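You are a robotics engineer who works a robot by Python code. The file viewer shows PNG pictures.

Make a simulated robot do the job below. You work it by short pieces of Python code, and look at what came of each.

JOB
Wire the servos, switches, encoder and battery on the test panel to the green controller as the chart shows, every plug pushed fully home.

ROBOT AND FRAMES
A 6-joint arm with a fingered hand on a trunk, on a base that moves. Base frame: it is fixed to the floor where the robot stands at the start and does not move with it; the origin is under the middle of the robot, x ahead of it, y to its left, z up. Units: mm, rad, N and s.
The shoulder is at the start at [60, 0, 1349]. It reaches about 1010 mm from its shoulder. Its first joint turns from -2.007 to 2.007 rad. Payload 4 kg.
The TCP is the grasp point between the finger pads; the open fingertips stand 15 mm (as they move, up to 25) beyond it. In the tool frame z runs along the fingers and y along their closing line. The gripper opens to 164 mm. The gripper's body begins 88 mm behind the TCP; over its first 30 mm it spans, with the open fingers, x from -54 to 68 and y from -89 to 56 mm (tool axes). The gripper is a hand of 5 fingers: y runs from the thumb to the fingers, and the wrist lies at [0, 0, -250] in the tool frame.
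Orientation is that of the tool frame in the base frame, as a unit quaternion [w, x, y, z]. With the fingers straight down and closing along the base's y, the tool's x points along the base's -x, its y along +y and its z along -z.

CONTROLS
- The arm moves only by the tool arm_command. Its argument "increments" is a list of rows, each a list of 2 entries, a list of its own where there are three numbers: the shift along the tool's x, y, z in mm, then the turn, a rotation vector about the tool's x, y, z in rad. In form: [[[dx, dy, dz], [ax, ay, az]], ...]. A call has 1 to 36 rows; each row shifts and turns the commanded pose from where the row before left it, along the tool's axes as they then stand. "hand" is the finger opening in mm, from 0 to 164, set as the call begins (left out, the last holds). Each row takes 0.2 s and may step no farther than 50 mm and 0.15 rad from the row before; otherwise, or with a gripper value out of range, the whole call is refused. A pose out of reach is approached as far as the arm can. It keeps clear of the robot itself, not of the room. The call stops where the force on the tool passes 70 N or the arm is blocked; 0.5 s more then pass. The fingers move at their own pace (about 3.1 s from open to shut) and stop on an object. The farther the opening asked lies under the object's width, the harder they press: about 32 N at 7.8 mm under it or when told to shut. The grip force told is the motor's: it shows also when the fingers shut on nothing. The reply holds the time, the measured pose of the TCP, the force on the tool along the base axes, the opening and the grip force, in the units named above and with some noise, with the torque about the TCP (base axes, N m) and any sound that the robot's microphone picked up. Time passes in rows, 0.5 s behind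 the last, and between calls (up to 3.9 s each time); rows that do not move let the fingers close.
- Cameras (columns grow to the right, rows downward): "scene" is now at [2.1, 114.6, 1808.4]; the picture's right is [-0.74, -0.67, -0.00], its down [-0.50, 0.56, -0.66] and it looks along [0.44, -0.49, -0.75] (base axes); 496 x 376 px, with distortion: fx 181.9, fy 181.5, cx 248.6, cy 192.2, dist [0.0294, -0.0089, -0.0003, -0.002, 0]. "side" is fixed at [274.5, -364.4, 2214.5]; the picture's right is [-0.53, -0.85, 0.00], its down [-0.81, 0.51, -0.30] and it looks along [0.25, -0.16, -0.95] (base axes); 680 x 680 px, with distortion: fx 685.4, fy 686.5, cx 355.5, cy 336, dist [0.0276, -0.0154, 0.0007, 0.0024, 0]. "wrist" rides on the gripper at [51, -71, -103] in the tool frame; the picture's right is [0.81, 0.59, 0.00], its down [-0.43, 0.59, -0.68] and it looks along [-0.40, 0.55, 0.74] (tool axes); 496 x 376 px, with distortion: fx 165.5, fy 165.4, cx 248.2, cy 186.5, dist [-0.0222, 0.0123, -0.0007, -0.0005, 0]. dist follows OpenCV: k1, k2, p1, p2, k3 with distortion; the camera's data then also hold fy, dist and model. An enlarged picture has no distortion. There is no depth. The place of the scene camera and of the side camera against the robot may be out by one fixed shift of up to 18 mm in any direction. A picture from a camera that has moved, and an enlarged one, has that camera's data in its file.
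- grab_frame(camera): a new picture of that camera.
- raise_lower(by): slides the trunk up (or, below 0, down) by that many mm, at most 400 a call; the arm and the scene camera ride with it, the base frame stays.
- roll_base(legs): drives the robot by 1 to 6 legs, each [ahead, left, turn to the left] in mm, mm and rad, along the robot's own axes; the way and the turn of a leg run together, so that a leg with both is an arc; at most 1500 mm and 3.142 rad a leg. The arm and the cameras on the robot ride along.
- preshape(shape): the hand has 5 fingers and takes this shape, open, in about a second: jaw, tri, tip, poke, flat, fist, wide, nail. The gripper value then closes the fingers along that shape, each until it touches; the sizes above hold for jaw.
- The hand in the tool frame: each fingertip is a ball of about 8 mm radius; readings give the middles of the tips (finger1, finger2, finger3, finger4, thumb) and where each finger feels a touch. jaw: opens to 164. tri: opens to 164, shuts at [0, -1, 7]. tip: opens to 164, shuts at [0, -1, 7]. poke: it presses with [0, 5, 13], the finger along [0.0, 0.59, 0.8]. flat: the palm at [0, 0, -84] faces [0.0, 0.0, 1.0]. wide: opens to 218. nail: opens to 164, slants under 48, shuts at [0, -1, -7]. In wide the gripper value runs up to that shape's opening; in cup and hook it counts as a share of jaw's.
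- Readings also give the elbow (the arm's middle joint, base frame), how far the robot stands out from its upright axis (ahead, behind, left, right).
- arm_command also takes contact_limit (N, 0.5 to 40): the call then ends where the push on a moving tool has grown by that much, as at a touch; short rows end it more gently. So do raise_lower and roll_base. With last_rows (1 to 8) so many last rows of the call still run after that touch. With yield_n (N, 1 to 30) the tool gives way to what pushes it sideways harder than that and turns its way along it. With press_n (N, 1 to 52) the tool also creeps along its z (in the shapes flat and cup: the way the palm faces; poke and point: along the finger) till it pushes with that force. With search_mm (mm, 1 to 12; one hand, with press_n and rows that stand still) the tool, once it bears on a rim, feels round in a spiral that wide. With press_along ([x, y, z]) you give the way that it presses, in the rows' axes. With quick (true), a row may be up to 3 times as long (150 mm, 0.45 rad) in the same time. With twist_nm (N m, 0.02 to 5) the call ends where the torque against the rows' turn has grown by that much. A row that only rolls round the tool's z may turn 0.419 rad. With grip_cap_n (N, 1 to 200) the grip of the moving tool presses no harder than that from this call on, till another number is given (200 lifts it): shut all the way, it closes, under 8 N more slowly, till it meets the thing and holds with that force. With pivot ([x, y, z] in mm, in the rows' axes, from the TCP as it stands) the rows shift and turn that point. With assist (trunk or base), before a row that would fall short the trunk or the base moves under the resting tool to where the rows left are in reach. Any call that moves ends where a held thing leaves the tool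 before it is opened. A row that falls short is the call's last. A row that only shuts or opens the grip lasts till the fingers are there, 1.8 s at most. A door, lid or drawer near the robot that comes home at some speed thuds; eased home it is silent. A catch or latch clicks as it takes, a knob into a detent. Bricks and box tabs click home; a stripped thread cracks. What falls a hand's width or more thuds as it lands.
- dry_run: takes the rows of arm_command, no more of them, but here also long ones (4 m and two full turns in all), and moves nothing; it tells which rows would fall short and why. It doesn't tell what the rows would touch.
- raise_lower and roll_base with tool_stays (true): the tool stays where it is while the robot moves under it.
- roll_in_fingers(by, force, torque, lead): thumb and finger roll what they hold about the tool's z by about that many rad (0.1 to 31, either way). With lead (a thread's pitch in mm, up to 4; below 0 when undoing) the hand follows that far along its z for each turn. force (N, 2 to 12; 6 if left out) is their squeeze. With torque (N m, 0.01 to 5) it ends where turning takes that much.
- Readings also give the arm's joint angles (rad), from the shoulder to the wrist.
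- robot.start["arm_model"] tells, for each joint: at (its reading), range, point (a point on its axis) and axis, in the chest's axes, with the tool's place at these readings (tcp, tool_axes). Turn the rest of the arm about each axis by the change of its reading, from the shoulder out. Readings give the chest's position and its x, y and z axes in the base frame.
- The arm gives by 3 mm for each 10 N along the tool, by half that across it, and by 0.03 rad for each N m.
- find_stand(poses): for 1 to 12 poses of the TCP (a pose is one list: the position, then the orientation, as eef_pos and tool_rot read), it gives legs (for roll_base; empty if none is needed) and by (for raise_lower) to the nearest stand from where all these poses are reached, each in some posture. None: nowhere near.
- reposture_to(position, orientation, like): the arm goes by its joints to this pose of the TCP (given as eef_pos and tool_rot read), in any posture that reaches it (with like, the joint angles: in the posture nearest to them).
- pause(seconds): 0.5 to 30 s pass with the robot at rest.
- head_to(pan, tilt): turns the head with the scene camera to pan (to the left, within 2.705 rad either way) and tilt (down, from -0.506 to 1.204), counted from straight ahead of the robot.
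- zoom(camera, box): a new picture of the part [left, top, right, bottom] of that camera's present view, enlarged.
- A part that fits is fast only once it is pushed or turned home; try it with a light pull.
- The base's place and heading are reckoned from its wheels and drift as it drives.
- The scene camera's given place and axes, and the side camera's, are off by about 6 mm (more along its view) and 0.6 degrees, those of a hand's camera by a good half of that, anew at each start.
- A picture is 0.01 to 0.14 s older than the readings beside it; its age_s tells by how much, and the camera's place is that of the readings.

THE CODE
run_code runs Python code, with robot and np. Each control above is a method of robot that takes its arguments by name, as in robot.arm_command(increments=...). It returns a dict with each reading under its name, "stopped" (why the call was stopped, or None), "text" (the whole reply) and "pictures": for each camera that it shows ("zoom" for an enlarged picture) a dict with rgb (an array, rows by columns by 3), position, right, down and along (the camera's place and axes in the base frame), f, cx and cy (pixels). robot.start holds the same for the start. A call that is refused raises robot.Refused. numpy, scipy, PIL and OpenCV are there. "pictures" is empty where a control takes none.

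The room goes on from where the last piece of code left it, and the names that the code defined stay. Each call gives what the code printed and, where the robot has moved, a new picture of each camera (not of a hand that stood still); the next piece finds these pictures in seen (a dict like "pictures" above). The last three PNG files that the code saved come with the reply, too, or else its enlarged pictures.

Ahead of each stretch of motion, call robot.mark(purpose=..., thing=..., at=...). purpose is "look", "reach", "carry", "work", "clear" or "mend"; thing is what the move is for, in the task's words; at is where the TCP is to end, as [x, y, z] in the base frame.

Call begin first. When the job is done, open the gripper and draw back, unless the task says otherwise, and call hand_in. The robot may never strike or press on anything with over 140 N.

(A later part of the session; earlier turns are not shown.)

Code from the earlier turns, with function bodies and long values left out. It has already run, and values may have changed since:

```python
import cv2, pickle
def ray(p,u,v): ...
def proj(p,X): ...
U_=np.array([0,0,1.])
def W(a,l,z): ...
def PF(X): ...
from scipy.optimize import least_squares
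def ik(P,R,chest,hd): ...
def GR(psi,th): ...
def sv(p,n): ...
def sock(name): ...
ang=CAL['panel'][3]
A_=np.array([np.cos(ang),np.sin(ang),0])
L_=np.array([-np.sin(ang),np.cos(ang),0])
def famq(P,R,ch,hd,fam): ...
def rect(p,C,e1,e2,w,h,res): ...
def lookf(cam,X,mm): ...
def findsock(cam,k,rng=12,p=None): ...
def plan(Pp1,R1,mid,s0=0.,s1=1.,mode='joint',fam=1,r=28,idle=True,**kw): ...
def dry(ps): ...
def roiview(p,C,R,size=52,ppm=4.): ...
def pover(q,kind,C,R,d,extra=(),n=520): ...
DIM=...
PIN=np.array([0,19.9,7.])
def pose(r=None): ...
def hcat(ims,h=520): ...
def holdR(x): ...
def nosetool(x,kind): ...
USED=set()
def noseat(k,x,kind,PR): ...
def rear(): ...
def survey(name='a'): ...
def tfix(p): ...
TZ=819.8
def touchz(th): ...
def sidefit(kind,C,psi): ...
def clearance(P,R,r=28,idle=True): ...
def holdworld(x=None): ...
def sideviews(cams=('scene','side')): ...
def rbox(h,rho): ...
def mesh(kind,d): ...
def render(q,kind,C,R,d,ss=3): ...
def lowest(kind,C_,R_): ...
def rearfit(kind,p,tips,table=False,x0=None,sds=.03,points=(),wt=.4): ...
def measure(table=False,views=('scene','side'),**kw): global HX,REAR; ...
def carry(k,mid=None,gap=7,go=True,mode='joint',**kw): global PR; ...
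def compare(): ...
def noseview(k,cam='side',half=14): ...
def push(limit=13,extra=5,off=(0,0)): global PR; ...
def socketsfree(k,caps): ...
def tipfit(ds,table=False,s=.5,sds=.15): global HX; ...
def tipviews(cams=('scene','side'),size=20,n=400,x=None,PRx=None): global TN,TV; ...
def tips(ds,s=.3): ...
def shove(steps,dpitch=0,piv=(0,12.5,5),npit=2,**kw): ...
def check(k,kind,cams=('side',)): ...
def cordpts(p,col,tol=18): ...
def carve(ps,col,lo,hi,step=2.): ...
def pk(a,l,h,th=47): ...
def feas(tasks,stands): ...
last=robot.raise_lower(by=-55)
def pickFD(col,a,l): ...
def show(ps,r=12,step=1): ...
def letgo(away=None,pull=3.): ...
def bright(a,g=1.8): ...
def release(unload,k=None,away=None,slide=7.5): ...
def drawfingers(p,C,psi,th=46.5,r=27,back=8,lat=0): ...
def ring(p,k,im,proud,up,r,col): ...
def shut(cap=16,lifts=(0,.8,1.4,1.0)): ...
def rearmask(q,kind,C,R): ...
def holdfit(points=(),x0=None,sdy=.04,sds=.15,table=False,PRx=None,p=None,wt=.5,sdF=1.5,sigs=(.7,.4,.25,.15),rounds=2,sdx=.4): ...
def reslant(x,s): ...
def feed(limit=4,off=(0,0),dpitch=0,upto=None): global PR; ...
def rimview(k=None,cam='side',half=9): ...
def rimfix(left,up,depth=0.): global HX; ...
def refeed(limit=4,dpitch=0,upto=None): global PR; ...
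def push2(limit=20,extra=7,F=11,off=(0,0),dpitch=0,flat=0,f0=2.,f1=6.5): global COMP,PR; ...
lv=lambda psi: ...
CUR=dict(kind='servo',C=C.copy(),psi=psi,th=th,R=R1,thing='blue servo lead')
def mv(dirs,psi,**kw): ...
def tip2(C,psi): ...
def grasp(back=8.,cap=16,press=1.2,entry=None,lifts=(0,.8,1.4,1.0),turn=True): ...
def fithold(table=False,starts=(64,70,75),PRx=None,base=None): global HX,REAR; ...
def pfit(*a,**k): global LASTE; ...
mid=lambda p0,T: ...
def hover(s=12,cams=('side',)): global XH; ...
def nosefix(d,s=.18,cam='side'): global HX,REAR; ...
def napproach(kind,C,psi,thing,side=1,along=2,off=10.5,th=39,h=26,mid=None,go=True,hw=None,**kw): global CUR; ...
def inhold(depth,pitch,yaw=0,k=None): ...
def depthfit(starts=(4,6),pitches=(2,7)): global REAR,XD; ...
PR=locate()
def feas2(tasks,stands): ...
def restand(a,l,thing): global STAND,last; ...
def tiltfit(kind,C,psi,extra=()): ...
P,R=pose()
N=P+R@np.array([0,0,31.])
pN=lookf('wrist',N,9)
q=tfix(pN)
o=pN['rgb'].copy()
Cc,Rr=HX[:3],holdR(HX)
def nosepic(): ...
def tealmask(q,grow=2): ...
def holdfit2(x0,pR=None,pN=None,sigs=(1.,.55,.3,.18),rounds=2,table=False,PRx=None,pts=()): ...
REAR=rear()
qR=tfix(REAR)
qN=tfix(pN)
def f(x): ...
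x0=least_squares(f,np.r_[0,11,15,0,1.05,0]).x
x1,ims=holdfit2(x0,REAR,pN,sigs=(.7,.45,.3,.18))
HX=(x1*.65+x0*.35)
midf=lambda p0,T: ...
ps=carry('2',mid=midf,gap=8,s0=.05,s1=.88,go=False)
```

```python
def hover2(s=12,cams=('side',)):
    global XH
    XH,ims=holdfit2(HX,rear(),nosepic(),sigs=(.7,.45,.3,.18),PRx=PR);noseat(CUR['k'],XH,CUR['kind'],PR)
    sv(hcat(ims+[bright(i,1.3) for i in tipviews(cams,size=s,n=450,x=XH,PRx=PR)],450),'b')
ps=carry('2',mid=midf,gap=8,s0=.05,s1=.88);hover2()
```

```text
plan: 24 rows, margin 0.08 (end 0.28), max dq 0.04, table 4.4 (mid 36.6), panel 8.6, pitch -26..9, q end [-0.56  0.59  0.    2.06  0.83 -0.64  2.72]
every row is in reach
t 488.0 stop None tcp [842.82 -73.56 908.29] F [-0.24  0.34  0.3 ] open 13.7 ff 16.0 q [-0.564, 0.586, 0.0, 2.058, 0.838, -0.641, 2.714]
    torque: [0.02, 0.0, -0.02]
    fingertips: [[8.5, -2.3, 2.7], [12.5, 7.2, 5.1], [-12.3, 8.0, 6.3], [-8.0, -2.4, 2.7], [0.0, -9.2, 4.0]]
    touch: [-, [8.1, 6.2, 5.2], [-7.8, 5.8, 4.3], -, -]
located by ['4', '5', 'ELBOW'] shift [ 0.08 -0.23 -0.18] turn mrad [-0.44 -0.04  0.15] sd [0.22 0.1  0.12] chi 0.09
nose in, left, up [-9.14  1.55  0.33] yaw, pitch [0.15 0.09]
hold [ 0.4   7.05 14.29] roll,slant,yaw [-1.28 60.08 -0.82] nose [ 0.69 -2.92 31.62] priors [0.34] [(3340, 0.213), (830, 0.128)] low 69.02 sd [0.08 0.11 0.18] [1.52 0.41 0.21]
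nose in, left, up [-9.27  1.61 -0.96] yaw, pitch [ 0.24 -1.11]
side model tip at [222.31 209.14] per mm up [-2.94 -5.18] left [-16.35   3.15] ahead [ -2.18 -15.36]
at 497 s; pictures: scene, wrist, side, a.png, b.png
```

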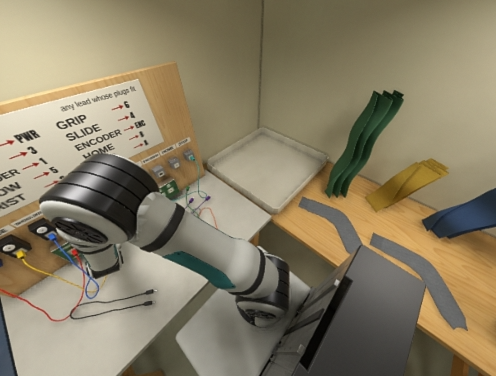

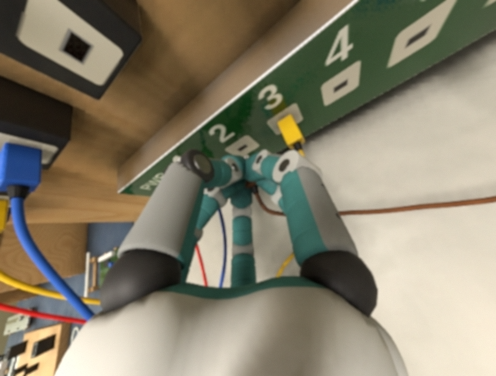

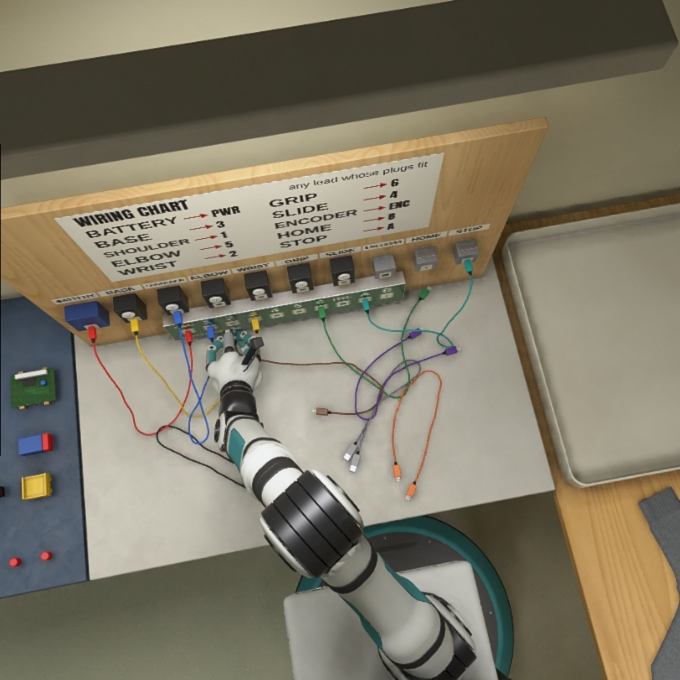

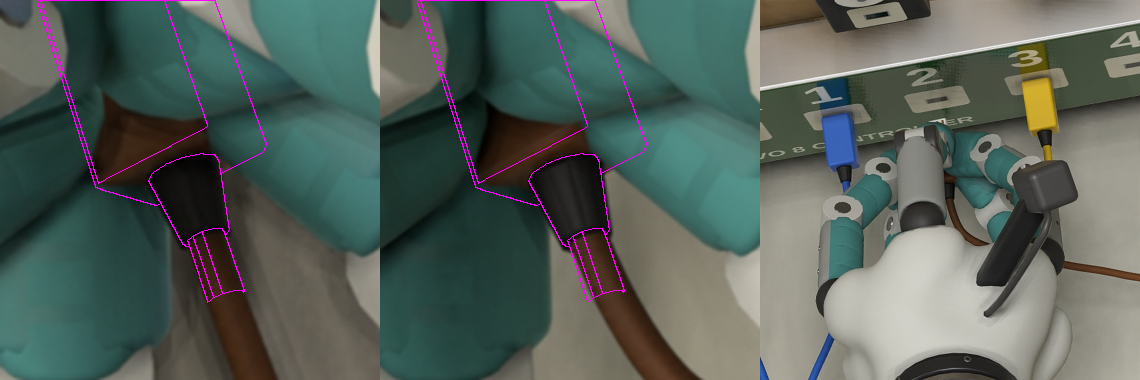

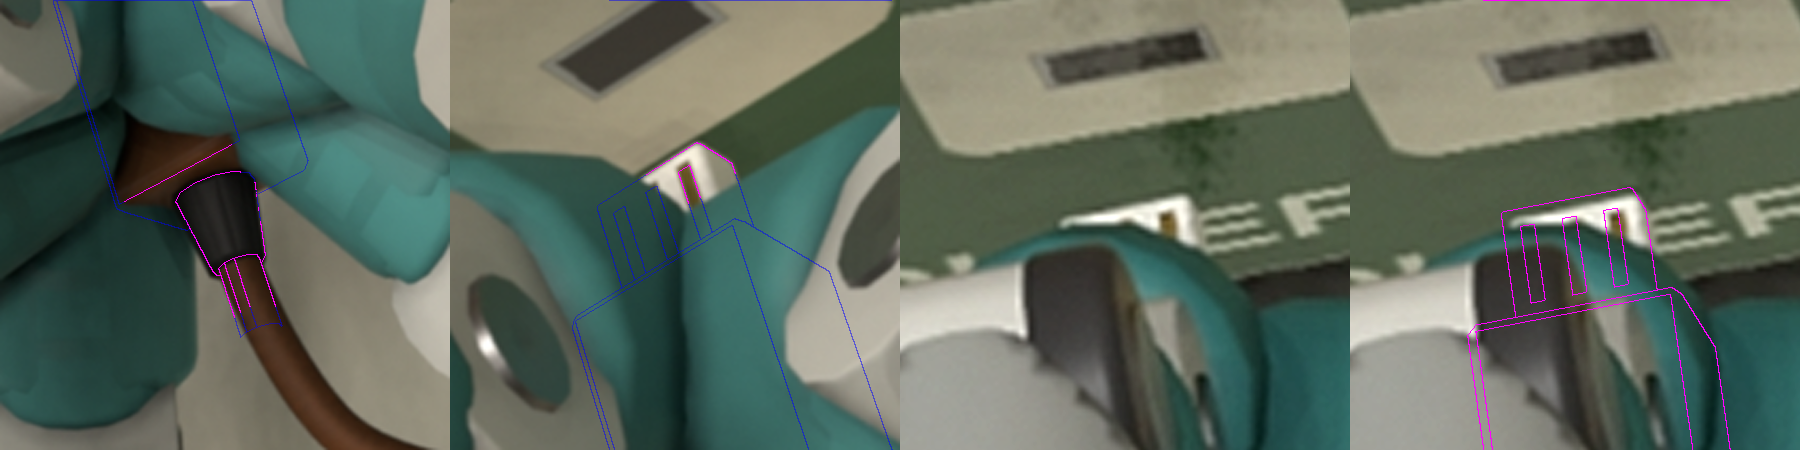

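```python
def sidetool(k):
    "side picture with its camera tied to socket k and given in the tool frame; PR is tied to the socket too"
    global PR
    P,R=pose();dR=PR[1]@R.T
    f=findsock('wrist',k,3)
    if f and f['sc']>.6:
        c,d=ray(f['p'],*f['uv']);c=PR[0]+dR@(c-P);d=dR@d;v=sock(k)-c;e=v-(v@d)*d;print('wrist tie',round(f['sc'],2),PF(e))
        if np.linalg.norm(e)<.8: PR=(PR[0]+e,PR[1])
    p=lookf('side',sock(k)-6*A_,13);f=findsock('side',k,3);c,d=ray(f['p'],*f['uv']);v=sock(k)-c;e=v-(v@d)*d;print('side tie',round(f['sc'],2),PF(e))
    if np.linalg.norm(e)>1.2 or f['sc']<.6: e=e*0
    q={kk:p[kk] for kk in('rgb','f','cx','cy')};q['position']=PR[1].T@(p['position']+e-PR[0])
    for kk in('right','down','along'): q[kk]=PR[1].T@p[kk]
    return q
def holdfit3(x0,sigs=(.7,.45,.3,.18),rounds=2,wside=1.,usenose=True,rad=6):
    kind=CUR['kind'];nl=DIM[kind][4];qR=tfix(rear());qN=tfix(nosepic());qS=sidetool(CUR['k']);t=np.array(last['fingertips'])
    m=lambda x:(x[:3],holdR(x),DIM[kind])
    prior=lambda x:[((x[:3]-holdR(x)[:,0]*7)[0]-.1-.3*(t[1,0]+t[2,0])/2)/.6]
    def rv(p,C,R_):
        if p is qR:
            q=roiview(p,C-R_[:,0]*18,R_,size=22,ppm=9);q['ok']&=rearmask(q,kind,C,R_)&~tealmask(q,1);return q
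        q=roiview(p,C+R_[:,0]*(nl+6),R_,size=14,ppm=12);u,v=proj(q,C+R_[:,0]*(12+nl));mk=np.zeros(q['ok'].shape,np.uint8);cv2.circle(mk,(int(u),int(v)),int((7 if p is qN else rad)*q['ppm']),1,-1)
        tm=tealmask(q,2)
        if p is qS:
            hsv=cv2.cvtColor(cv2.GaussianBlur(q['rgb'],(0,0),1),cv2.COLOR_RGB2HSV).astype(float);tl=(np.abs(hsv[...,0]-86)<10)&(hsv[...,1]>70)&(hsv[...,2]>30)
            tl=cv2.morphologyEx(tl.astype(np.uint8),cv2.MORPH_OPEN,np.ones((4,4),np.uint8));tm=cv2.dilate(np.maximum.accumulate(tl,0),np.ones((5,5),np.uint8))>0
        q['ok']&=~tm&(mk>0);return q
    x=np.array(x0,float);V=[(qR,(),.25)]+([(qN,(),.5)] if usenose else [])+[(qS,(),wside)]
    for it in range(rounds): x,e,s_,Qs=pfit(kind,V,m,x,[2,5,5,.04,.15,.05],sigs=sigs[:2] if it<rounds-1 else sigs[1:],mean=np.r_[0,x[1:3],0,x[4],0],prior=prior,rv=rv)
    print('hold',x[:3],'roll,slant,yaw',np.degrees(x[3:]),'nose',nosetool(x,kind),'prior',np.array(prior(x)),e,'sd',s_[:3],np.degrees(s_[3:]));noseat(CUR['k'],x,kind,PR)
    return x,[pover(q,kind,*m(x),n=500) for q in Qs]
x3,ims=holdfit3(XH);x3,ims=holdfit3(x3);sv(hcat(ims,600),'a')
```

```text
wrist tie 0.86 [-0.15  0.07 -0.07]
side tie 0.92 [0.01 0.23 0.03]
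hold [ 0.94  6.29 13.17] roll,slant,yaw [-1.47 61.99 -0.03] nose [ 0.95 -3.11 30.83] prior [1.34] [(3292, 0.221), (811, 0.156), (1084, 0.103)] sd [0.04 0.06 0.1 ] [0.92 0.38 0.15]
nose in, left, up [-10.     1.41  -0.47] yaw, pitch [ 1.03 -3.02]
wrist tie 0.87 [-0.02  0.   -0.01]
side tie 0.92 [0.01 0.23 0.03]
hold [ 0.91  6.48 13.26] roll,slant,yaw [-1.99 61.99 -0.14] nose [ 0.96 -2.91 30.91] prior [1.28] [(3277, 0.221), (796, 0.156), (1073, 0.119)] sd [0.05 0.07 0.1 ] [1.09 0.4  0.16]
nose in, left, up [-10.04   1.4   -0.69] yaw, pitch [ 0.91 -3.03]
at 509 s; pictures: a.png
```

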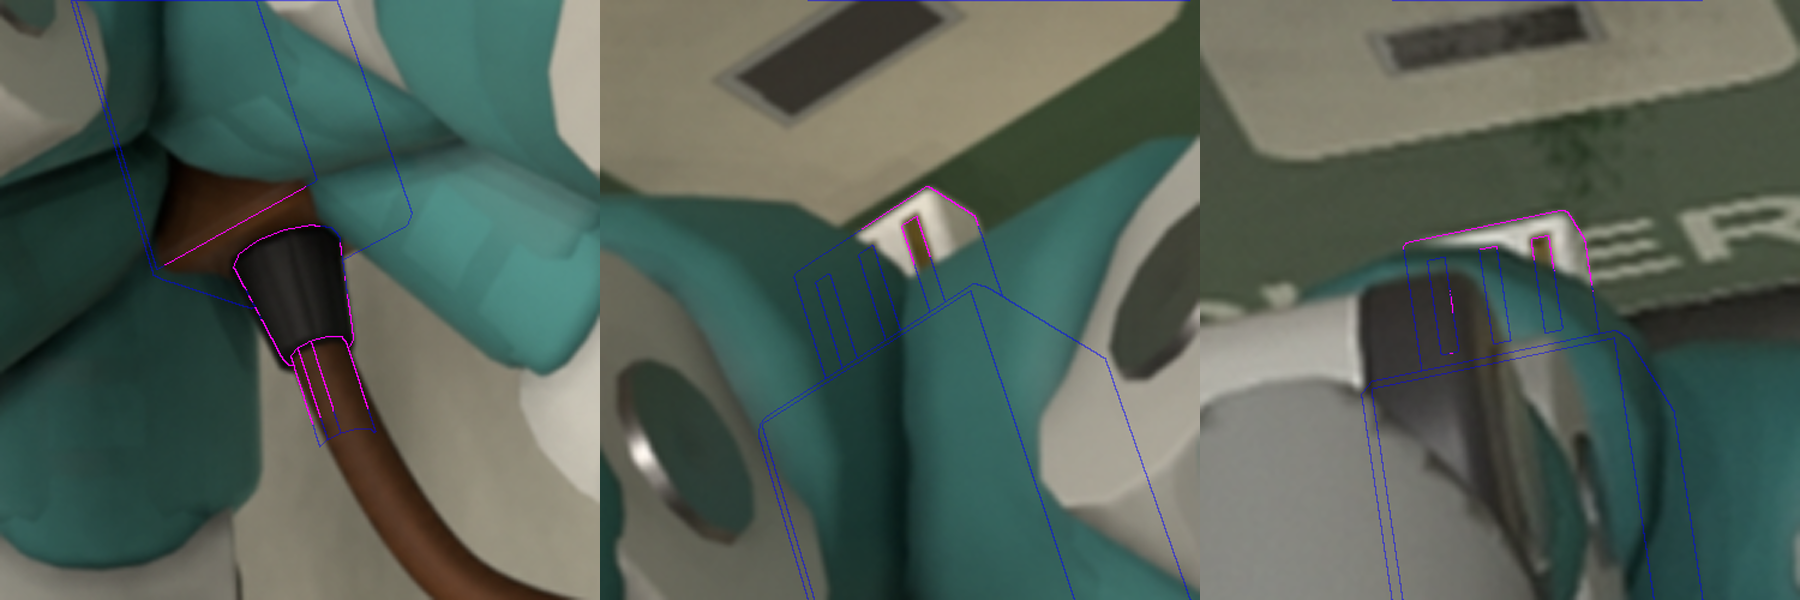

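```python
def setnose(x,kind,N): 
    x=x.copy();x[:3]+=N-nosetool(x,kind);return x
HX=x3.copy();HX[3]=0;HX[4]=np.radians(61);HX=setnose(HX,'servo',np.array([.92,-3.1,30.85]))
d=feed(limit=4,dpitch=np.radians(1.))
sv(hcat(rimview(),700),'a')
```

```text
nose in, left, up [-10.     1.44  -0.5 ] yaw, pitch [ 0.92 -2.04]
t 512.4 stop stopped in row 12: the force on the tool changed by as much as was asked; the commanded pose now lies on the row's line, as far along as the tool got tcp [854.87 -74.94 907.93] F [-0.97  1.13  0.6 ] open 13.7 ff 16.0 q [-0.56, 0.625, 0.0, 2.033, 0.81, -0.7, 2.749]
    torque: [0.0, -0.02, 0.01]
    fingertips: [[8.6, -2.7, 3.6], [12.5, 7.2, 5.1], [-12.3, 8.0, 6.3], [-8.0, -2.4, 2.7], [0.0, -9.2, 4.0]]
    touch: [-, [8.1, 5.8, 5.1], [-7.8, 6.0, 4.8], -, -]
    stopped in row 12: the force on the tool changed by as much as was asked; the commanded pose now lies on the row's line, as far along as the tool got
located by ['4', '5', 'ELBOW'] shift [-0.51 -0.04 -0.5 ] turn mrad [-1.   -0.    0.12] sd [0.21 0.1  0.11] chi 0.08
nose in, left, up [ 2.26 -0.26  0.36] yaw, pitch [0.01 0.9 ]
px per mm 38.88888888888889 centre (350, 350)
side model tip at [345.8  323.68] per mm up [-4.89 -8.83] left [-27.34   4.9 ] ahead [ -3.7  -25.81]
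at 516 s; pictures: scene, wrist, side, a.png
```

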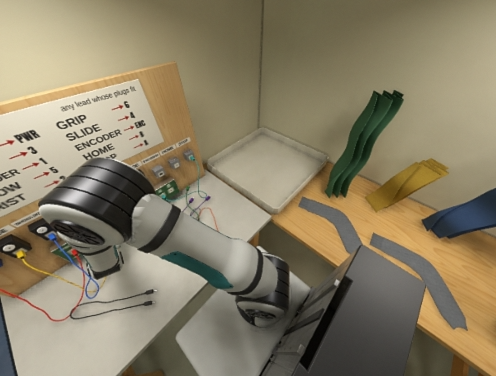

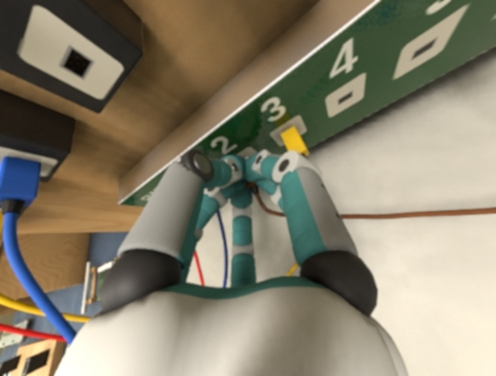

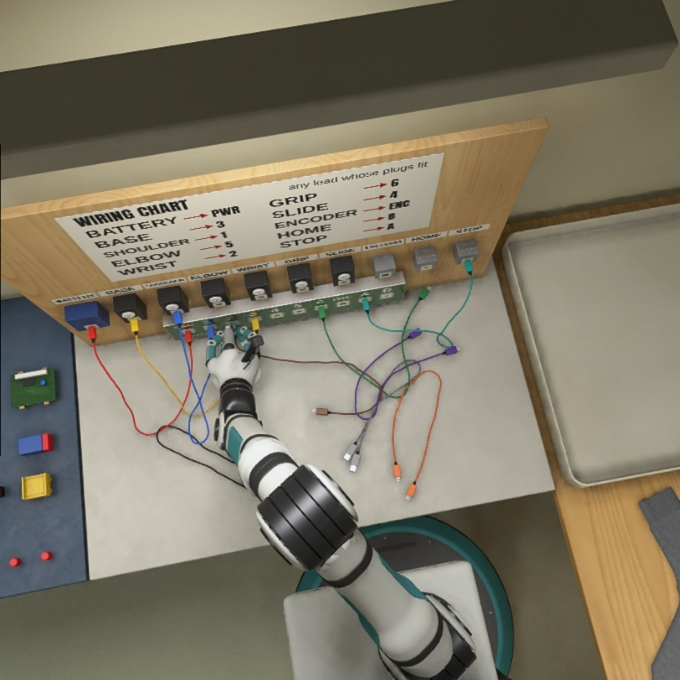

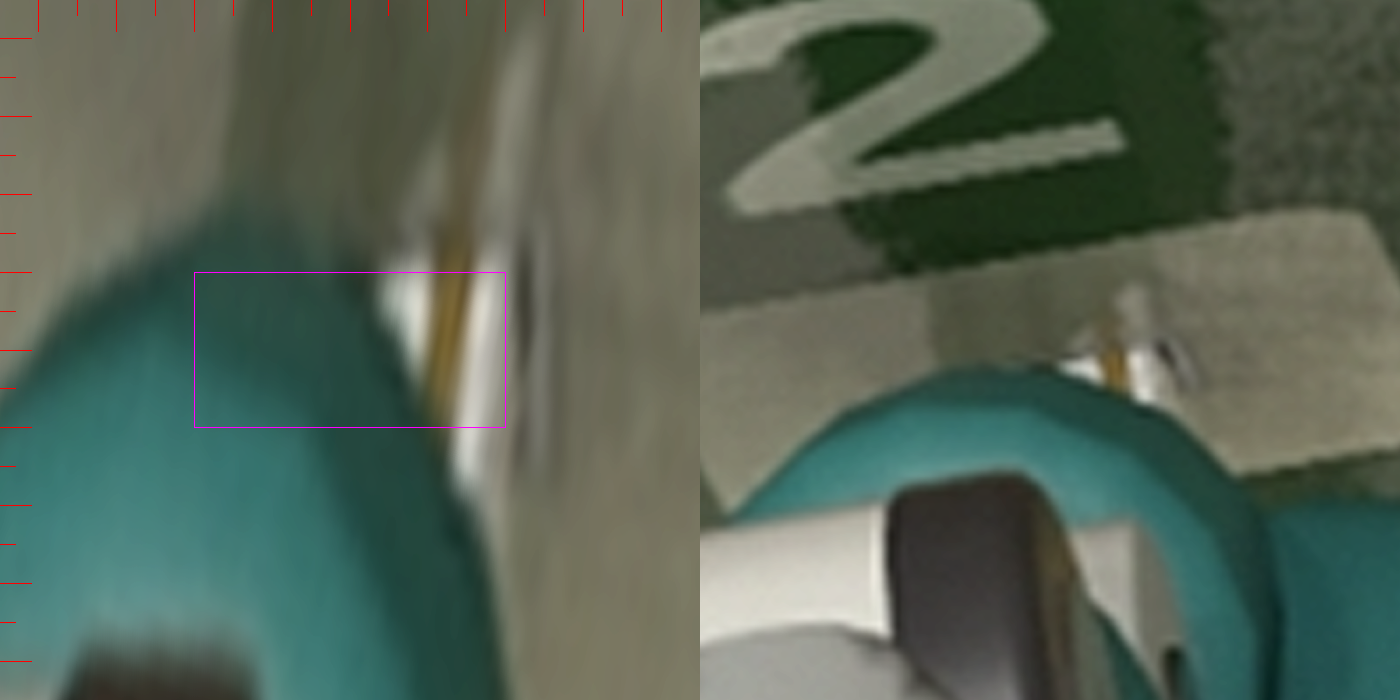

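```python
print(push2(extra=6,dpitch=np.radians(1.5),flat=np.radians(1)))
```

```text
nose in, left, up [ 2.26 -0.26  0.36] yaw, pitch [0.01 0.9 ]
t 520.2 stop None tcp [861.86 -75.07 906.96] F [-12.21   1.09   3.3 ] open 13.7 ff 16.3 q [-0.555, 0.649, 0.0, 2.016, 0.785, -0.726, 2.775]
    torque: [0.08, 0.1, 0.04]
    fingertips: [[7.7, -2.1, 2.0], [12.5, 7.2, 5.1], [-12.3, 8.0, 6.3], [-8.0, -2.4, 2.7], [0.0, -9.2, 4.0]]
    touch: [-, [8.0, 5.7, 5.8], [-8.2, 5.6, 4.6], -, -]
    heard: snap
located by ['4', '5', 'ELBOW'] shift [-0.52  0.12  0.2 ] turn mrad [-1.26 -0.18  0.18] sd [0.2  0.1  0.11] chi 0.13
nose in, left, up [ 9.51 -0.28  0.78] yaw, pitch [-0.17  2.29]
[ 9.51 -0.28  0.78]
at 523 s; pictures: scene, wrist, side, 1696_zoom.png, 1697_zoom.png, 1698_zoom.png
```

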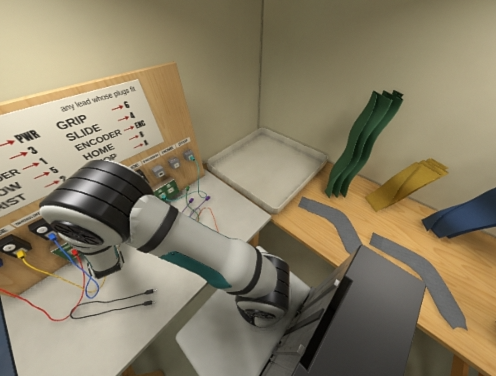

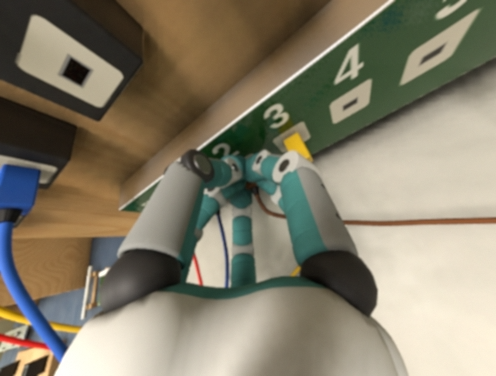

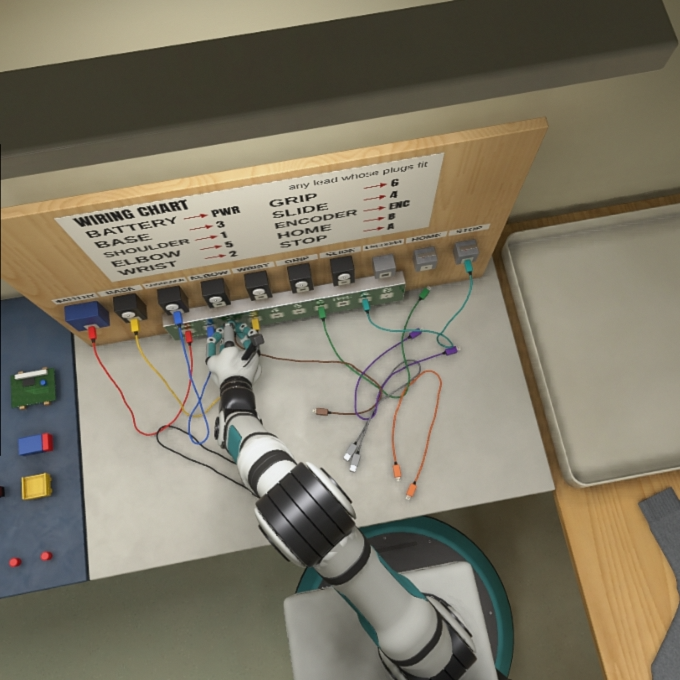

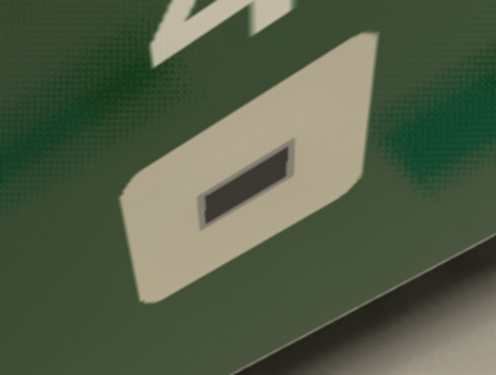

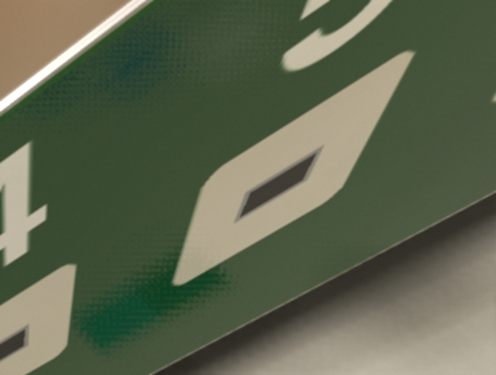

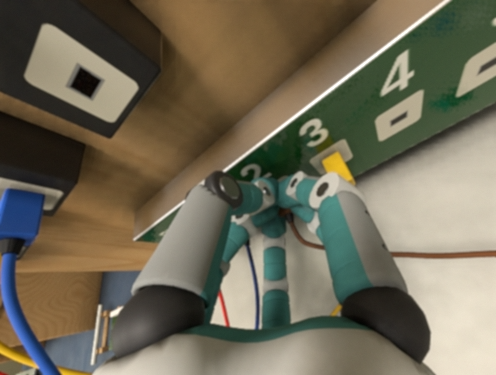

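```python
letgo(pull=1.5)
ims=check('2','servo');sv(hcat(ims,500),'a')
FD=survey('b');print(USED)
```

```text
t 525.5 stop None tcp [860.77 -73.99 908.26] F [2.93 1.02 0.5 ] open 13.8 ff 16.2 q [-0.56, 0.644, 0.0, 2.025, 0.787, -0.737, 2.779]
    torque: [-0.03, -0.05, 0.05]
    fingertips: [[7.9, -1.8, 2.9], [12.5, 7.2, 5.1], [-12.3, 8.0, 6.3], [-8.0, -2.4, 2.7], [0.0, -9.2, 4.0]]
    touch: [-, [7.8, 6.0, 4.8], [-8.2, 5.7, 5.2], -, -]
t 527.2 stop None tcp [859.38 -75.11 907.46] F [3.12 0.24 1.4 ] open 11.5 ff 1.5 q [-0.56, 0.644, 0.0, 2.026, 0.787, -0.738, 2.779]
    mean force: [3.05, -0.64, 0.17]
    torque: [-0.02, -0.01, 0.0]
    fingertips: [[10.5, -3.8, 5.0], [13.6, 9.2, 6.9], [-13.8, 9.7, 7.4], [-9.8, -2.7, 4.8], [-0.2, -12.0, 6.1]]
    touch: [-, [7.9, 7.3, 6.2], [-8.2, 8.1, 7.5], -, -]
t 528.5 stop None tcp [849.73 -75.68 906.49] F [-0.74  0.25 -0.4 ] open 9.8 ff 1.0 q [-0.569, 0.632, 0.0, 2.051, 0.791, -0.747, 2.786]
    torque: [0.01, -0.02, 0.02]
    fingertips: [[12.2, -4.0, 5.8], [10.9, 10.0, 6.7], [-11.5, 11.1, 7.4], [-10.5, -4.1, 5.9], [-0.3, -13.3, 7.1]]
    touch: [-, [7.1, 9.8, 13.9], [-6.9, 9.6, 12.9], -, -]
t 530.4 stop None tcp [767.68 -75.62 988.17] F [-0.5  -0.09 -0.3 ] open 37.6 ff 0.0 q [-0.682, 0.316, 0.0, 2.286, 0.995, -0.738, 2.642]
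    torque: [-0.02, 0.01, 0.02]
    fingertips: [[26.3, -8.2, 7.3], [16.3, 22.3, 7.0], [-15.9, 22.7, 7.4], [-25.5, -7.7, 7.3], [0.0, -27.5, 6.8]]
2 gap to plate 0.21 yaw, pitch [2.7  4.72] [0.03 0.05] [(5693, 0.188)]
0 red [893.  31.] 1
1 blk [940.  31.] 140
2 blk [788. -61.] -58
3 blk [ 778. -506.] -124
4 blk [ 747. -400.] 115
5 yel [ 894. -115.] 1
6 teal [ 894. -357.] 1
7 blue [939.  48.] 2
8 blue [894. -18.] 0
9 brown [894. -66.] 3
10 brown [ 680. -223.] 74
11 grey [704.  -4.] 41
12 grey [ 667. -374.] 156
13 grey [ 571. -274.] 153
14 grey [440. -74.] 59
15 green [ 895. -260.] 0
16 green [ 896. -487.] -48
17 purp [ 759. -513.] -89
18 org [ 534. -351.] 177
19 org [ 492. -372.] 144
{'BASE', 'A', 'BATTERY', '3', 'STOP', '2', '6', 'SHOULDER', '1', 'PWR'}
at 530 s; pictures: scene, wrist, side, a.png, b.png
```

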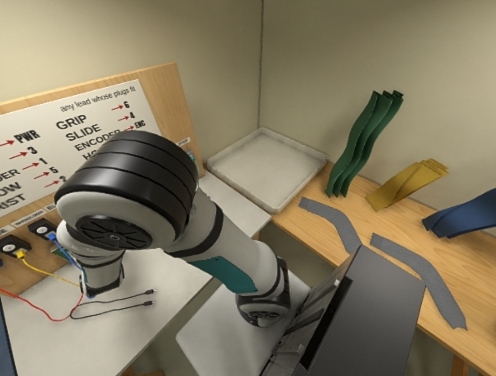

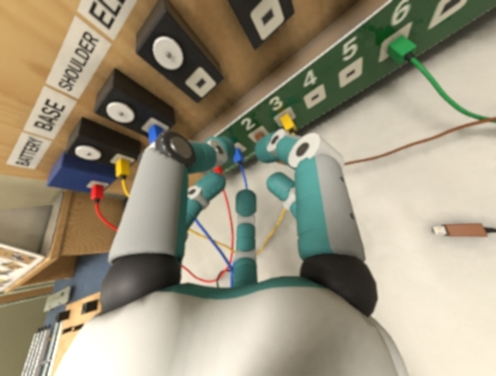

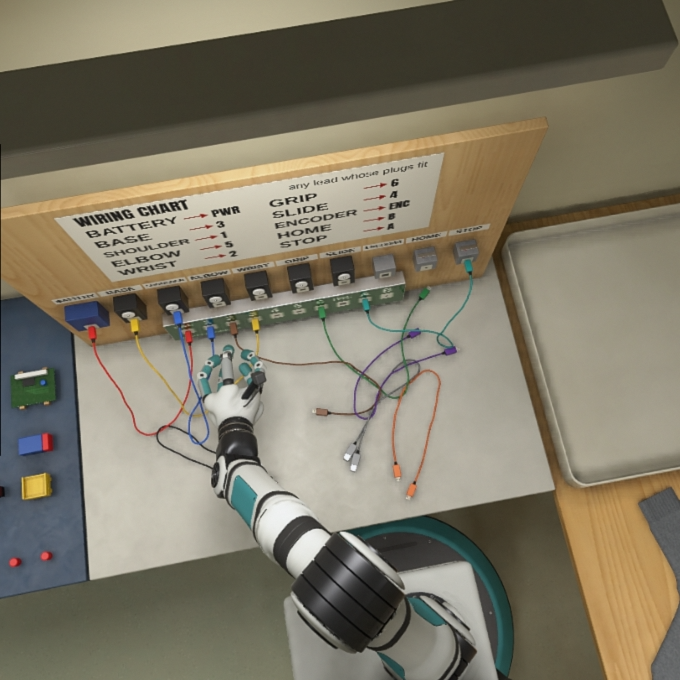

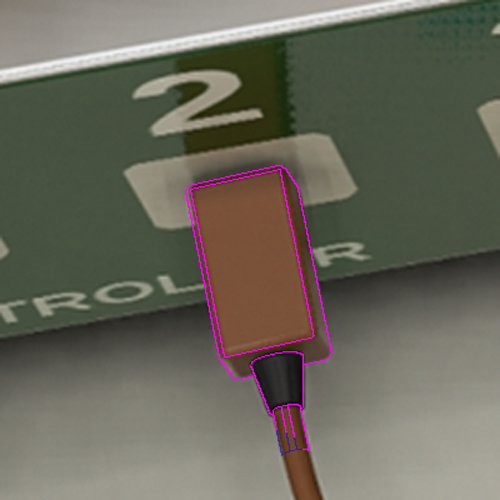

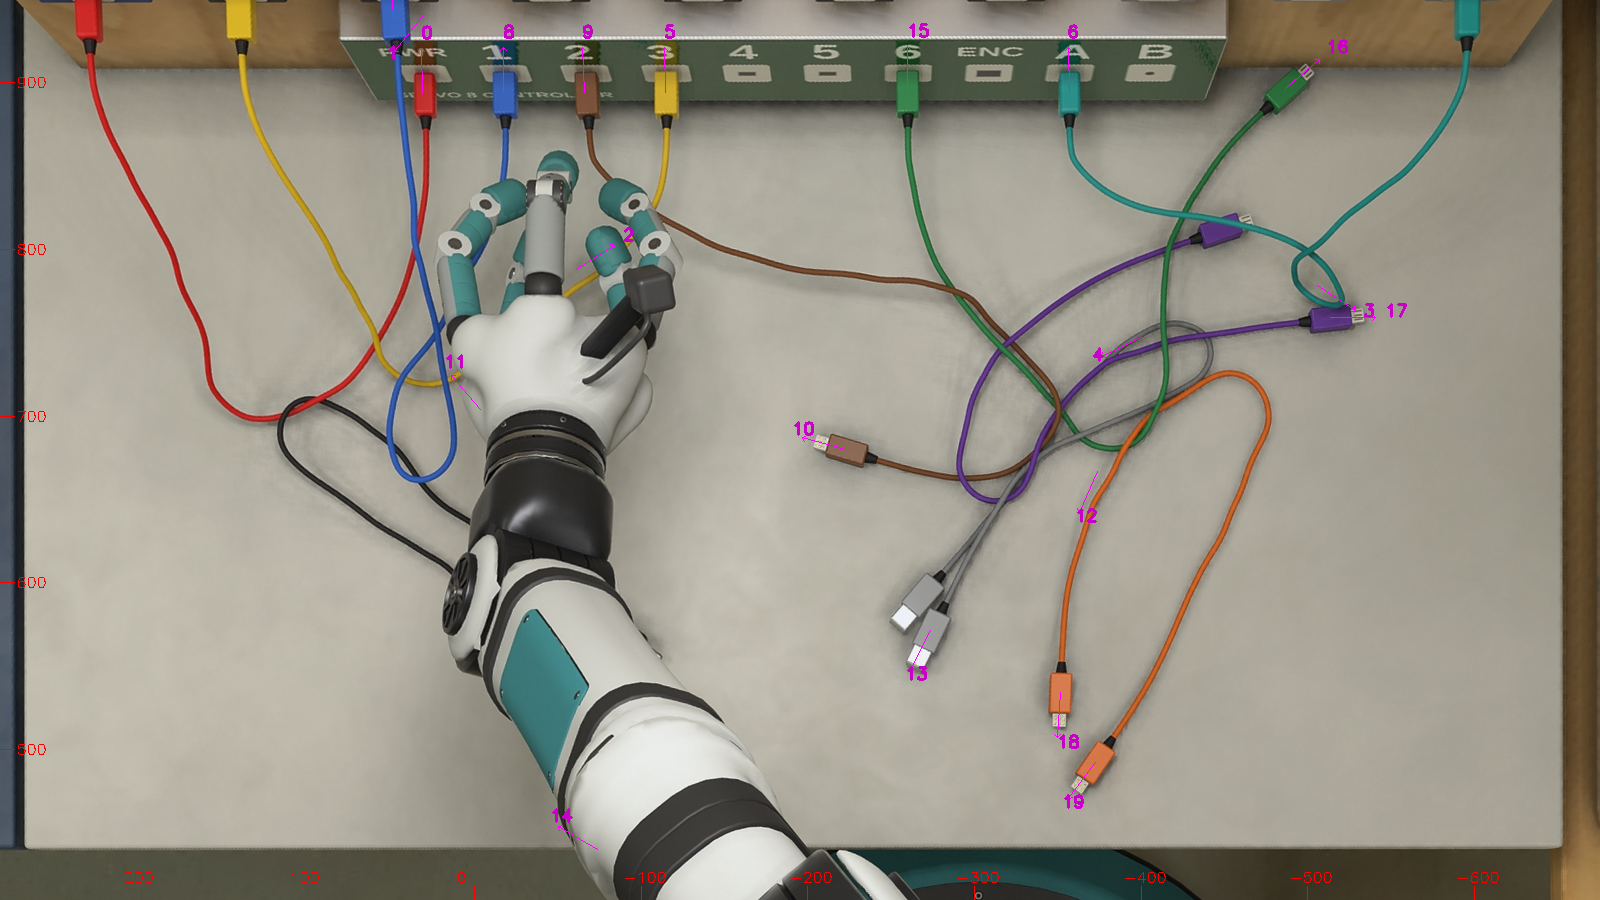

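```python
p=lookf('side',W(740,-400,TZ),170);im,xs,ys=rect(p,W(750,-400,TZ+4),-L_,-A_,360,300,.24);sv(bright(im,1.2),'b')
X=W(790,-470,870);sv(hcat([bright(lookf('scene',X,130)['rgb'],1.2),bright(lookf('side',X,130)['rgb'],1.2)],750),'a')
```

```text
at 530 s; pictures: b.png, a.png
```

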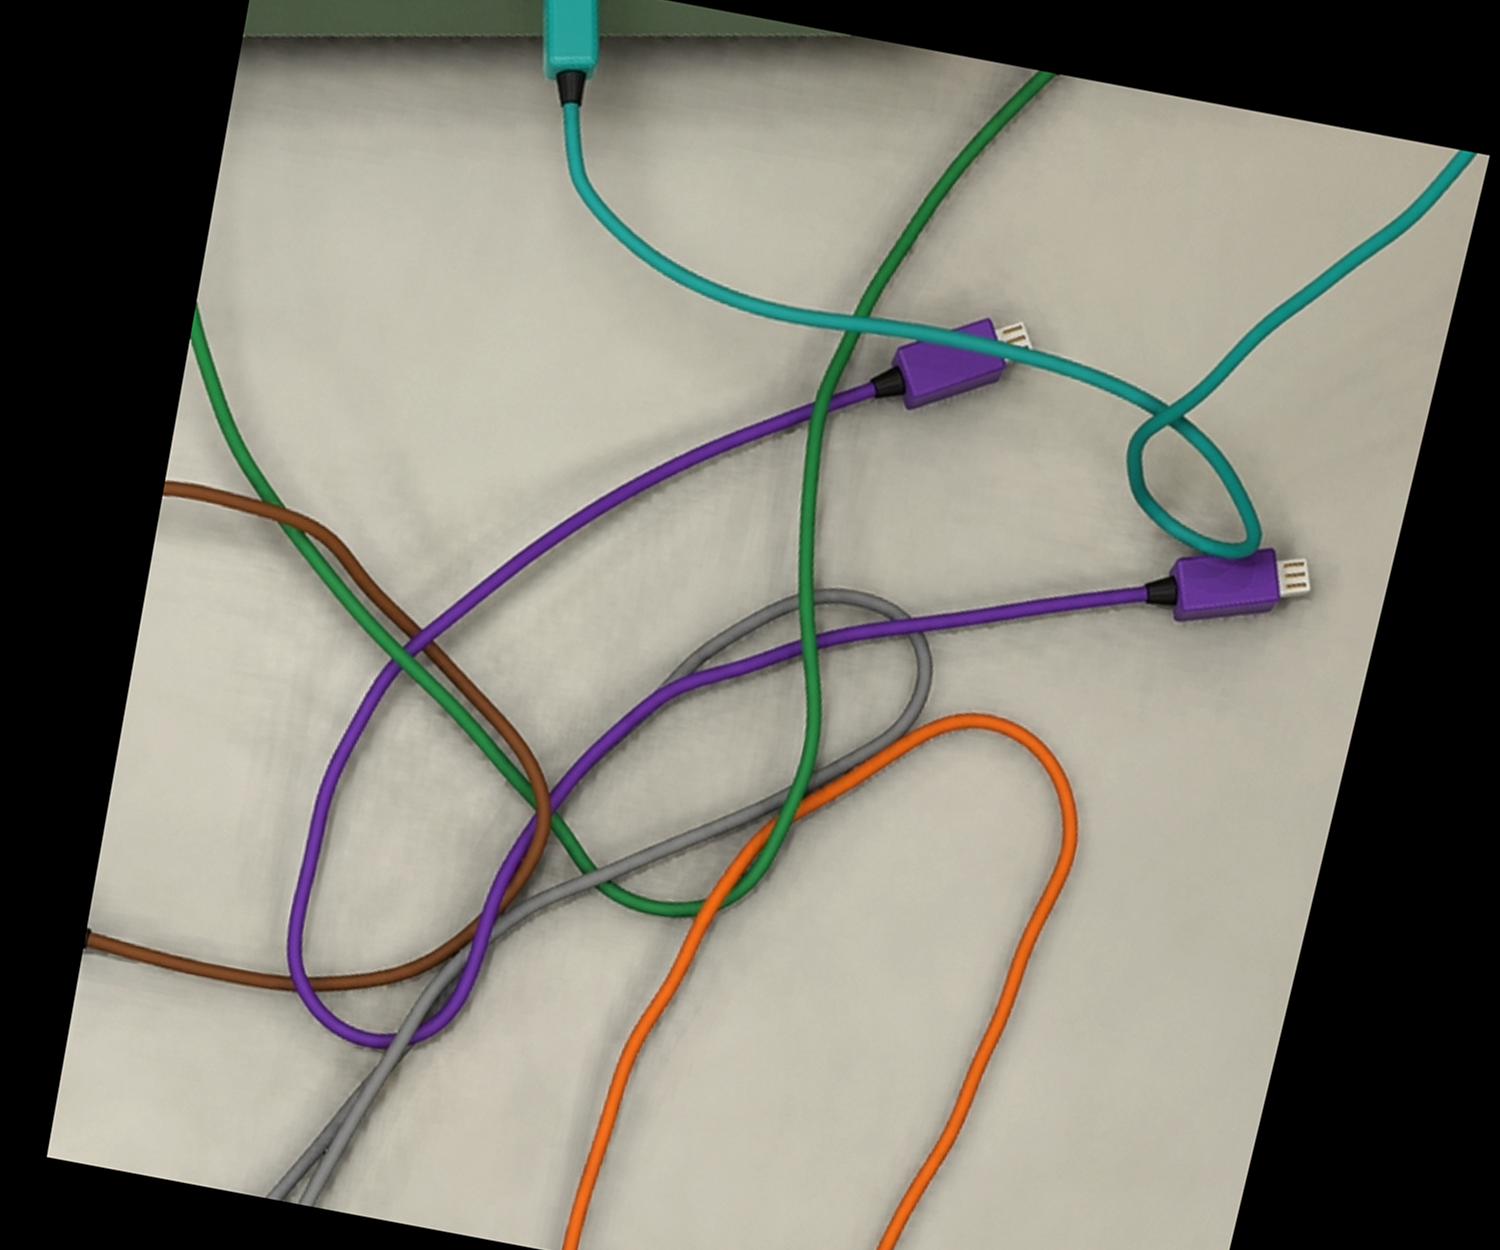

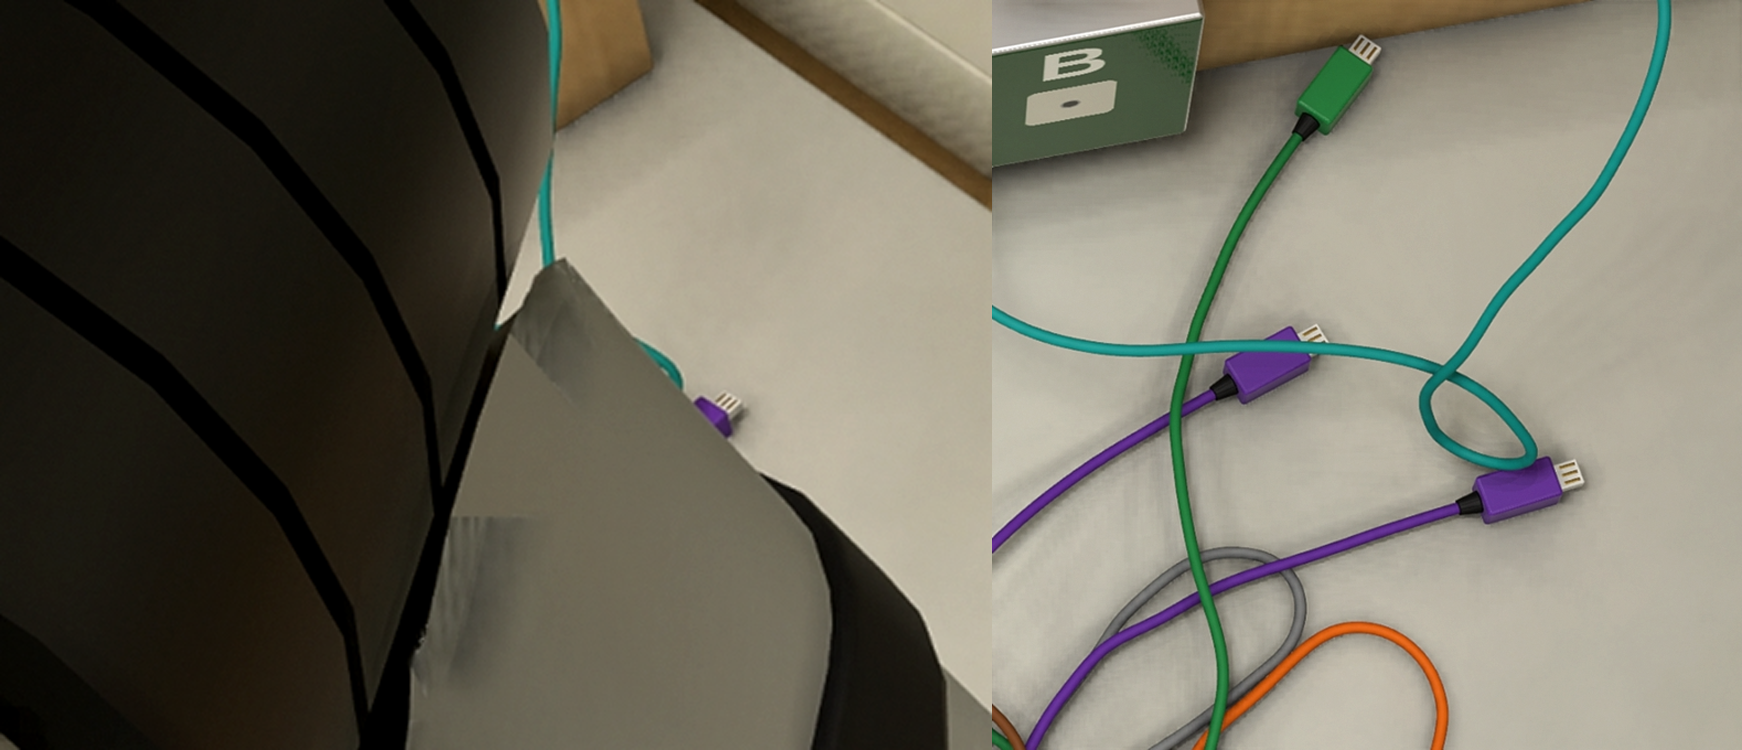

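```python
_famq=famq
def famq(P,R,ch,hd,fam):
    if fam in('+','-'):
        s=ik(P,R,ch,hd)
        return None if not s else sorted(s,key=lambda x:x[5])[1 if fam=='+' else 0]
    return _famq(P,R,ch,hd,fam)
R1=GR(ang+np.radians(126),0.)
TC=W(779,-418.5,TZ+15+24)
ps=plan(TC+R1@PIN,R1,[W(700,-130,1010),W(720,-390,1010)],fam='+',idle=False,r=21,s1=.8);dry(ps);show(ps,21,2)
p=lookf('side',TC,60);im=p['rgb'].copy()
for i,an in enumerate((-18,54,126,198,270)):
    X=TC+R1@np.array([20.5*np.cos(np.radians(an)),20.5*np.sin(np.radians(an)),7]);X[2]=TZ+8;u,v=proj(p,X);cv2.circle(im,(int(u),int(v)),int(8*p['f']/((X-p['position'])@p['along'])),(255,0,255),1)
sv(im,'a')
```

```text
plan: 25 rows, margin 0.12 (end 0.64), max dq 0.03, table 24.0 (mid 66.8), panel 29.4, pitch -51..14, q end [0.18 0.61 0.   1.76 0.   0.77 0.76]
every row is in reach
[762. -78. 969.] [136.  87.] head 1 pitch 2 roll -1 [-0.68  0.3   0.    2.3   0.99 -0.73  2.62]
[749. -96. 978.] [144. 104.] head 8 pitch -1 roll -7 [-0.62  0.2   0.    2.37  0.91 -0.6   2.49]
[ 737. -126.  986.] [150. 116.] head 18 pitch -7 roll -15 [-0.52  0.09  0.    2.43  0.8  -0.42  2.29]
[ 730. -157.  990.] [154. 120.] head 26 pitch -13 roll -22 [-0.42  0.01  0.    2.45  0.69 -0.25  2.09]
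[ 727. -188.  991.] [156. 121.] head 34 pitch -21 roll -28 [-0.31 -0.03  0.    2.44  0.58 -0.07  1.89]
[ 726. -220.  990.] [156. 119.] head 42 pitch -29 roll -30 [-0.21 -0.04  0.    2.4   0.48  0.1   1.7 ]
[ 726. -252.  986.] [153. 118.] head 51 pitch -38 roll -29 [-0.13 -0.02  0.    2.35  0.37  0.26  1.52]
[ 729. -284.  979.] [146. 115.] head 62 pitch -47 roll -25 [-0.06  0.04  0.    2.27  0.27  0.42  1.34]
[ 734. -316.  969.] [136. 111.] head 78 pitch -56 roll -17 [0.   0.12 0.   2.16 0.18 0.58 1.17]
[ 743. -351.  953.] [122.  94.] head 101 pitch -61 roll -9 [0.06 0.23 0.   2.04 0.08 0.73 1.  ]
[ 757. -390.  924.] [97. 73.] head 126 pitch -61 roll 0 [0.11 0.39 0.   1.89 0.   0.86 0.84]
[ 781. -426.  874.] [47. 43.] head 126 pitch -61 roll 0 [0.17 0.54 0.   1.8  0.   0.8  0.77]
[ 791. -435.  852.] [24. 29.] head 126 pitch -61 roll 0 [0.18 0.61 0.   1.76 0.   0.77 0.76]
at 530 s; pictures: scene, wrist, side, a.png
```

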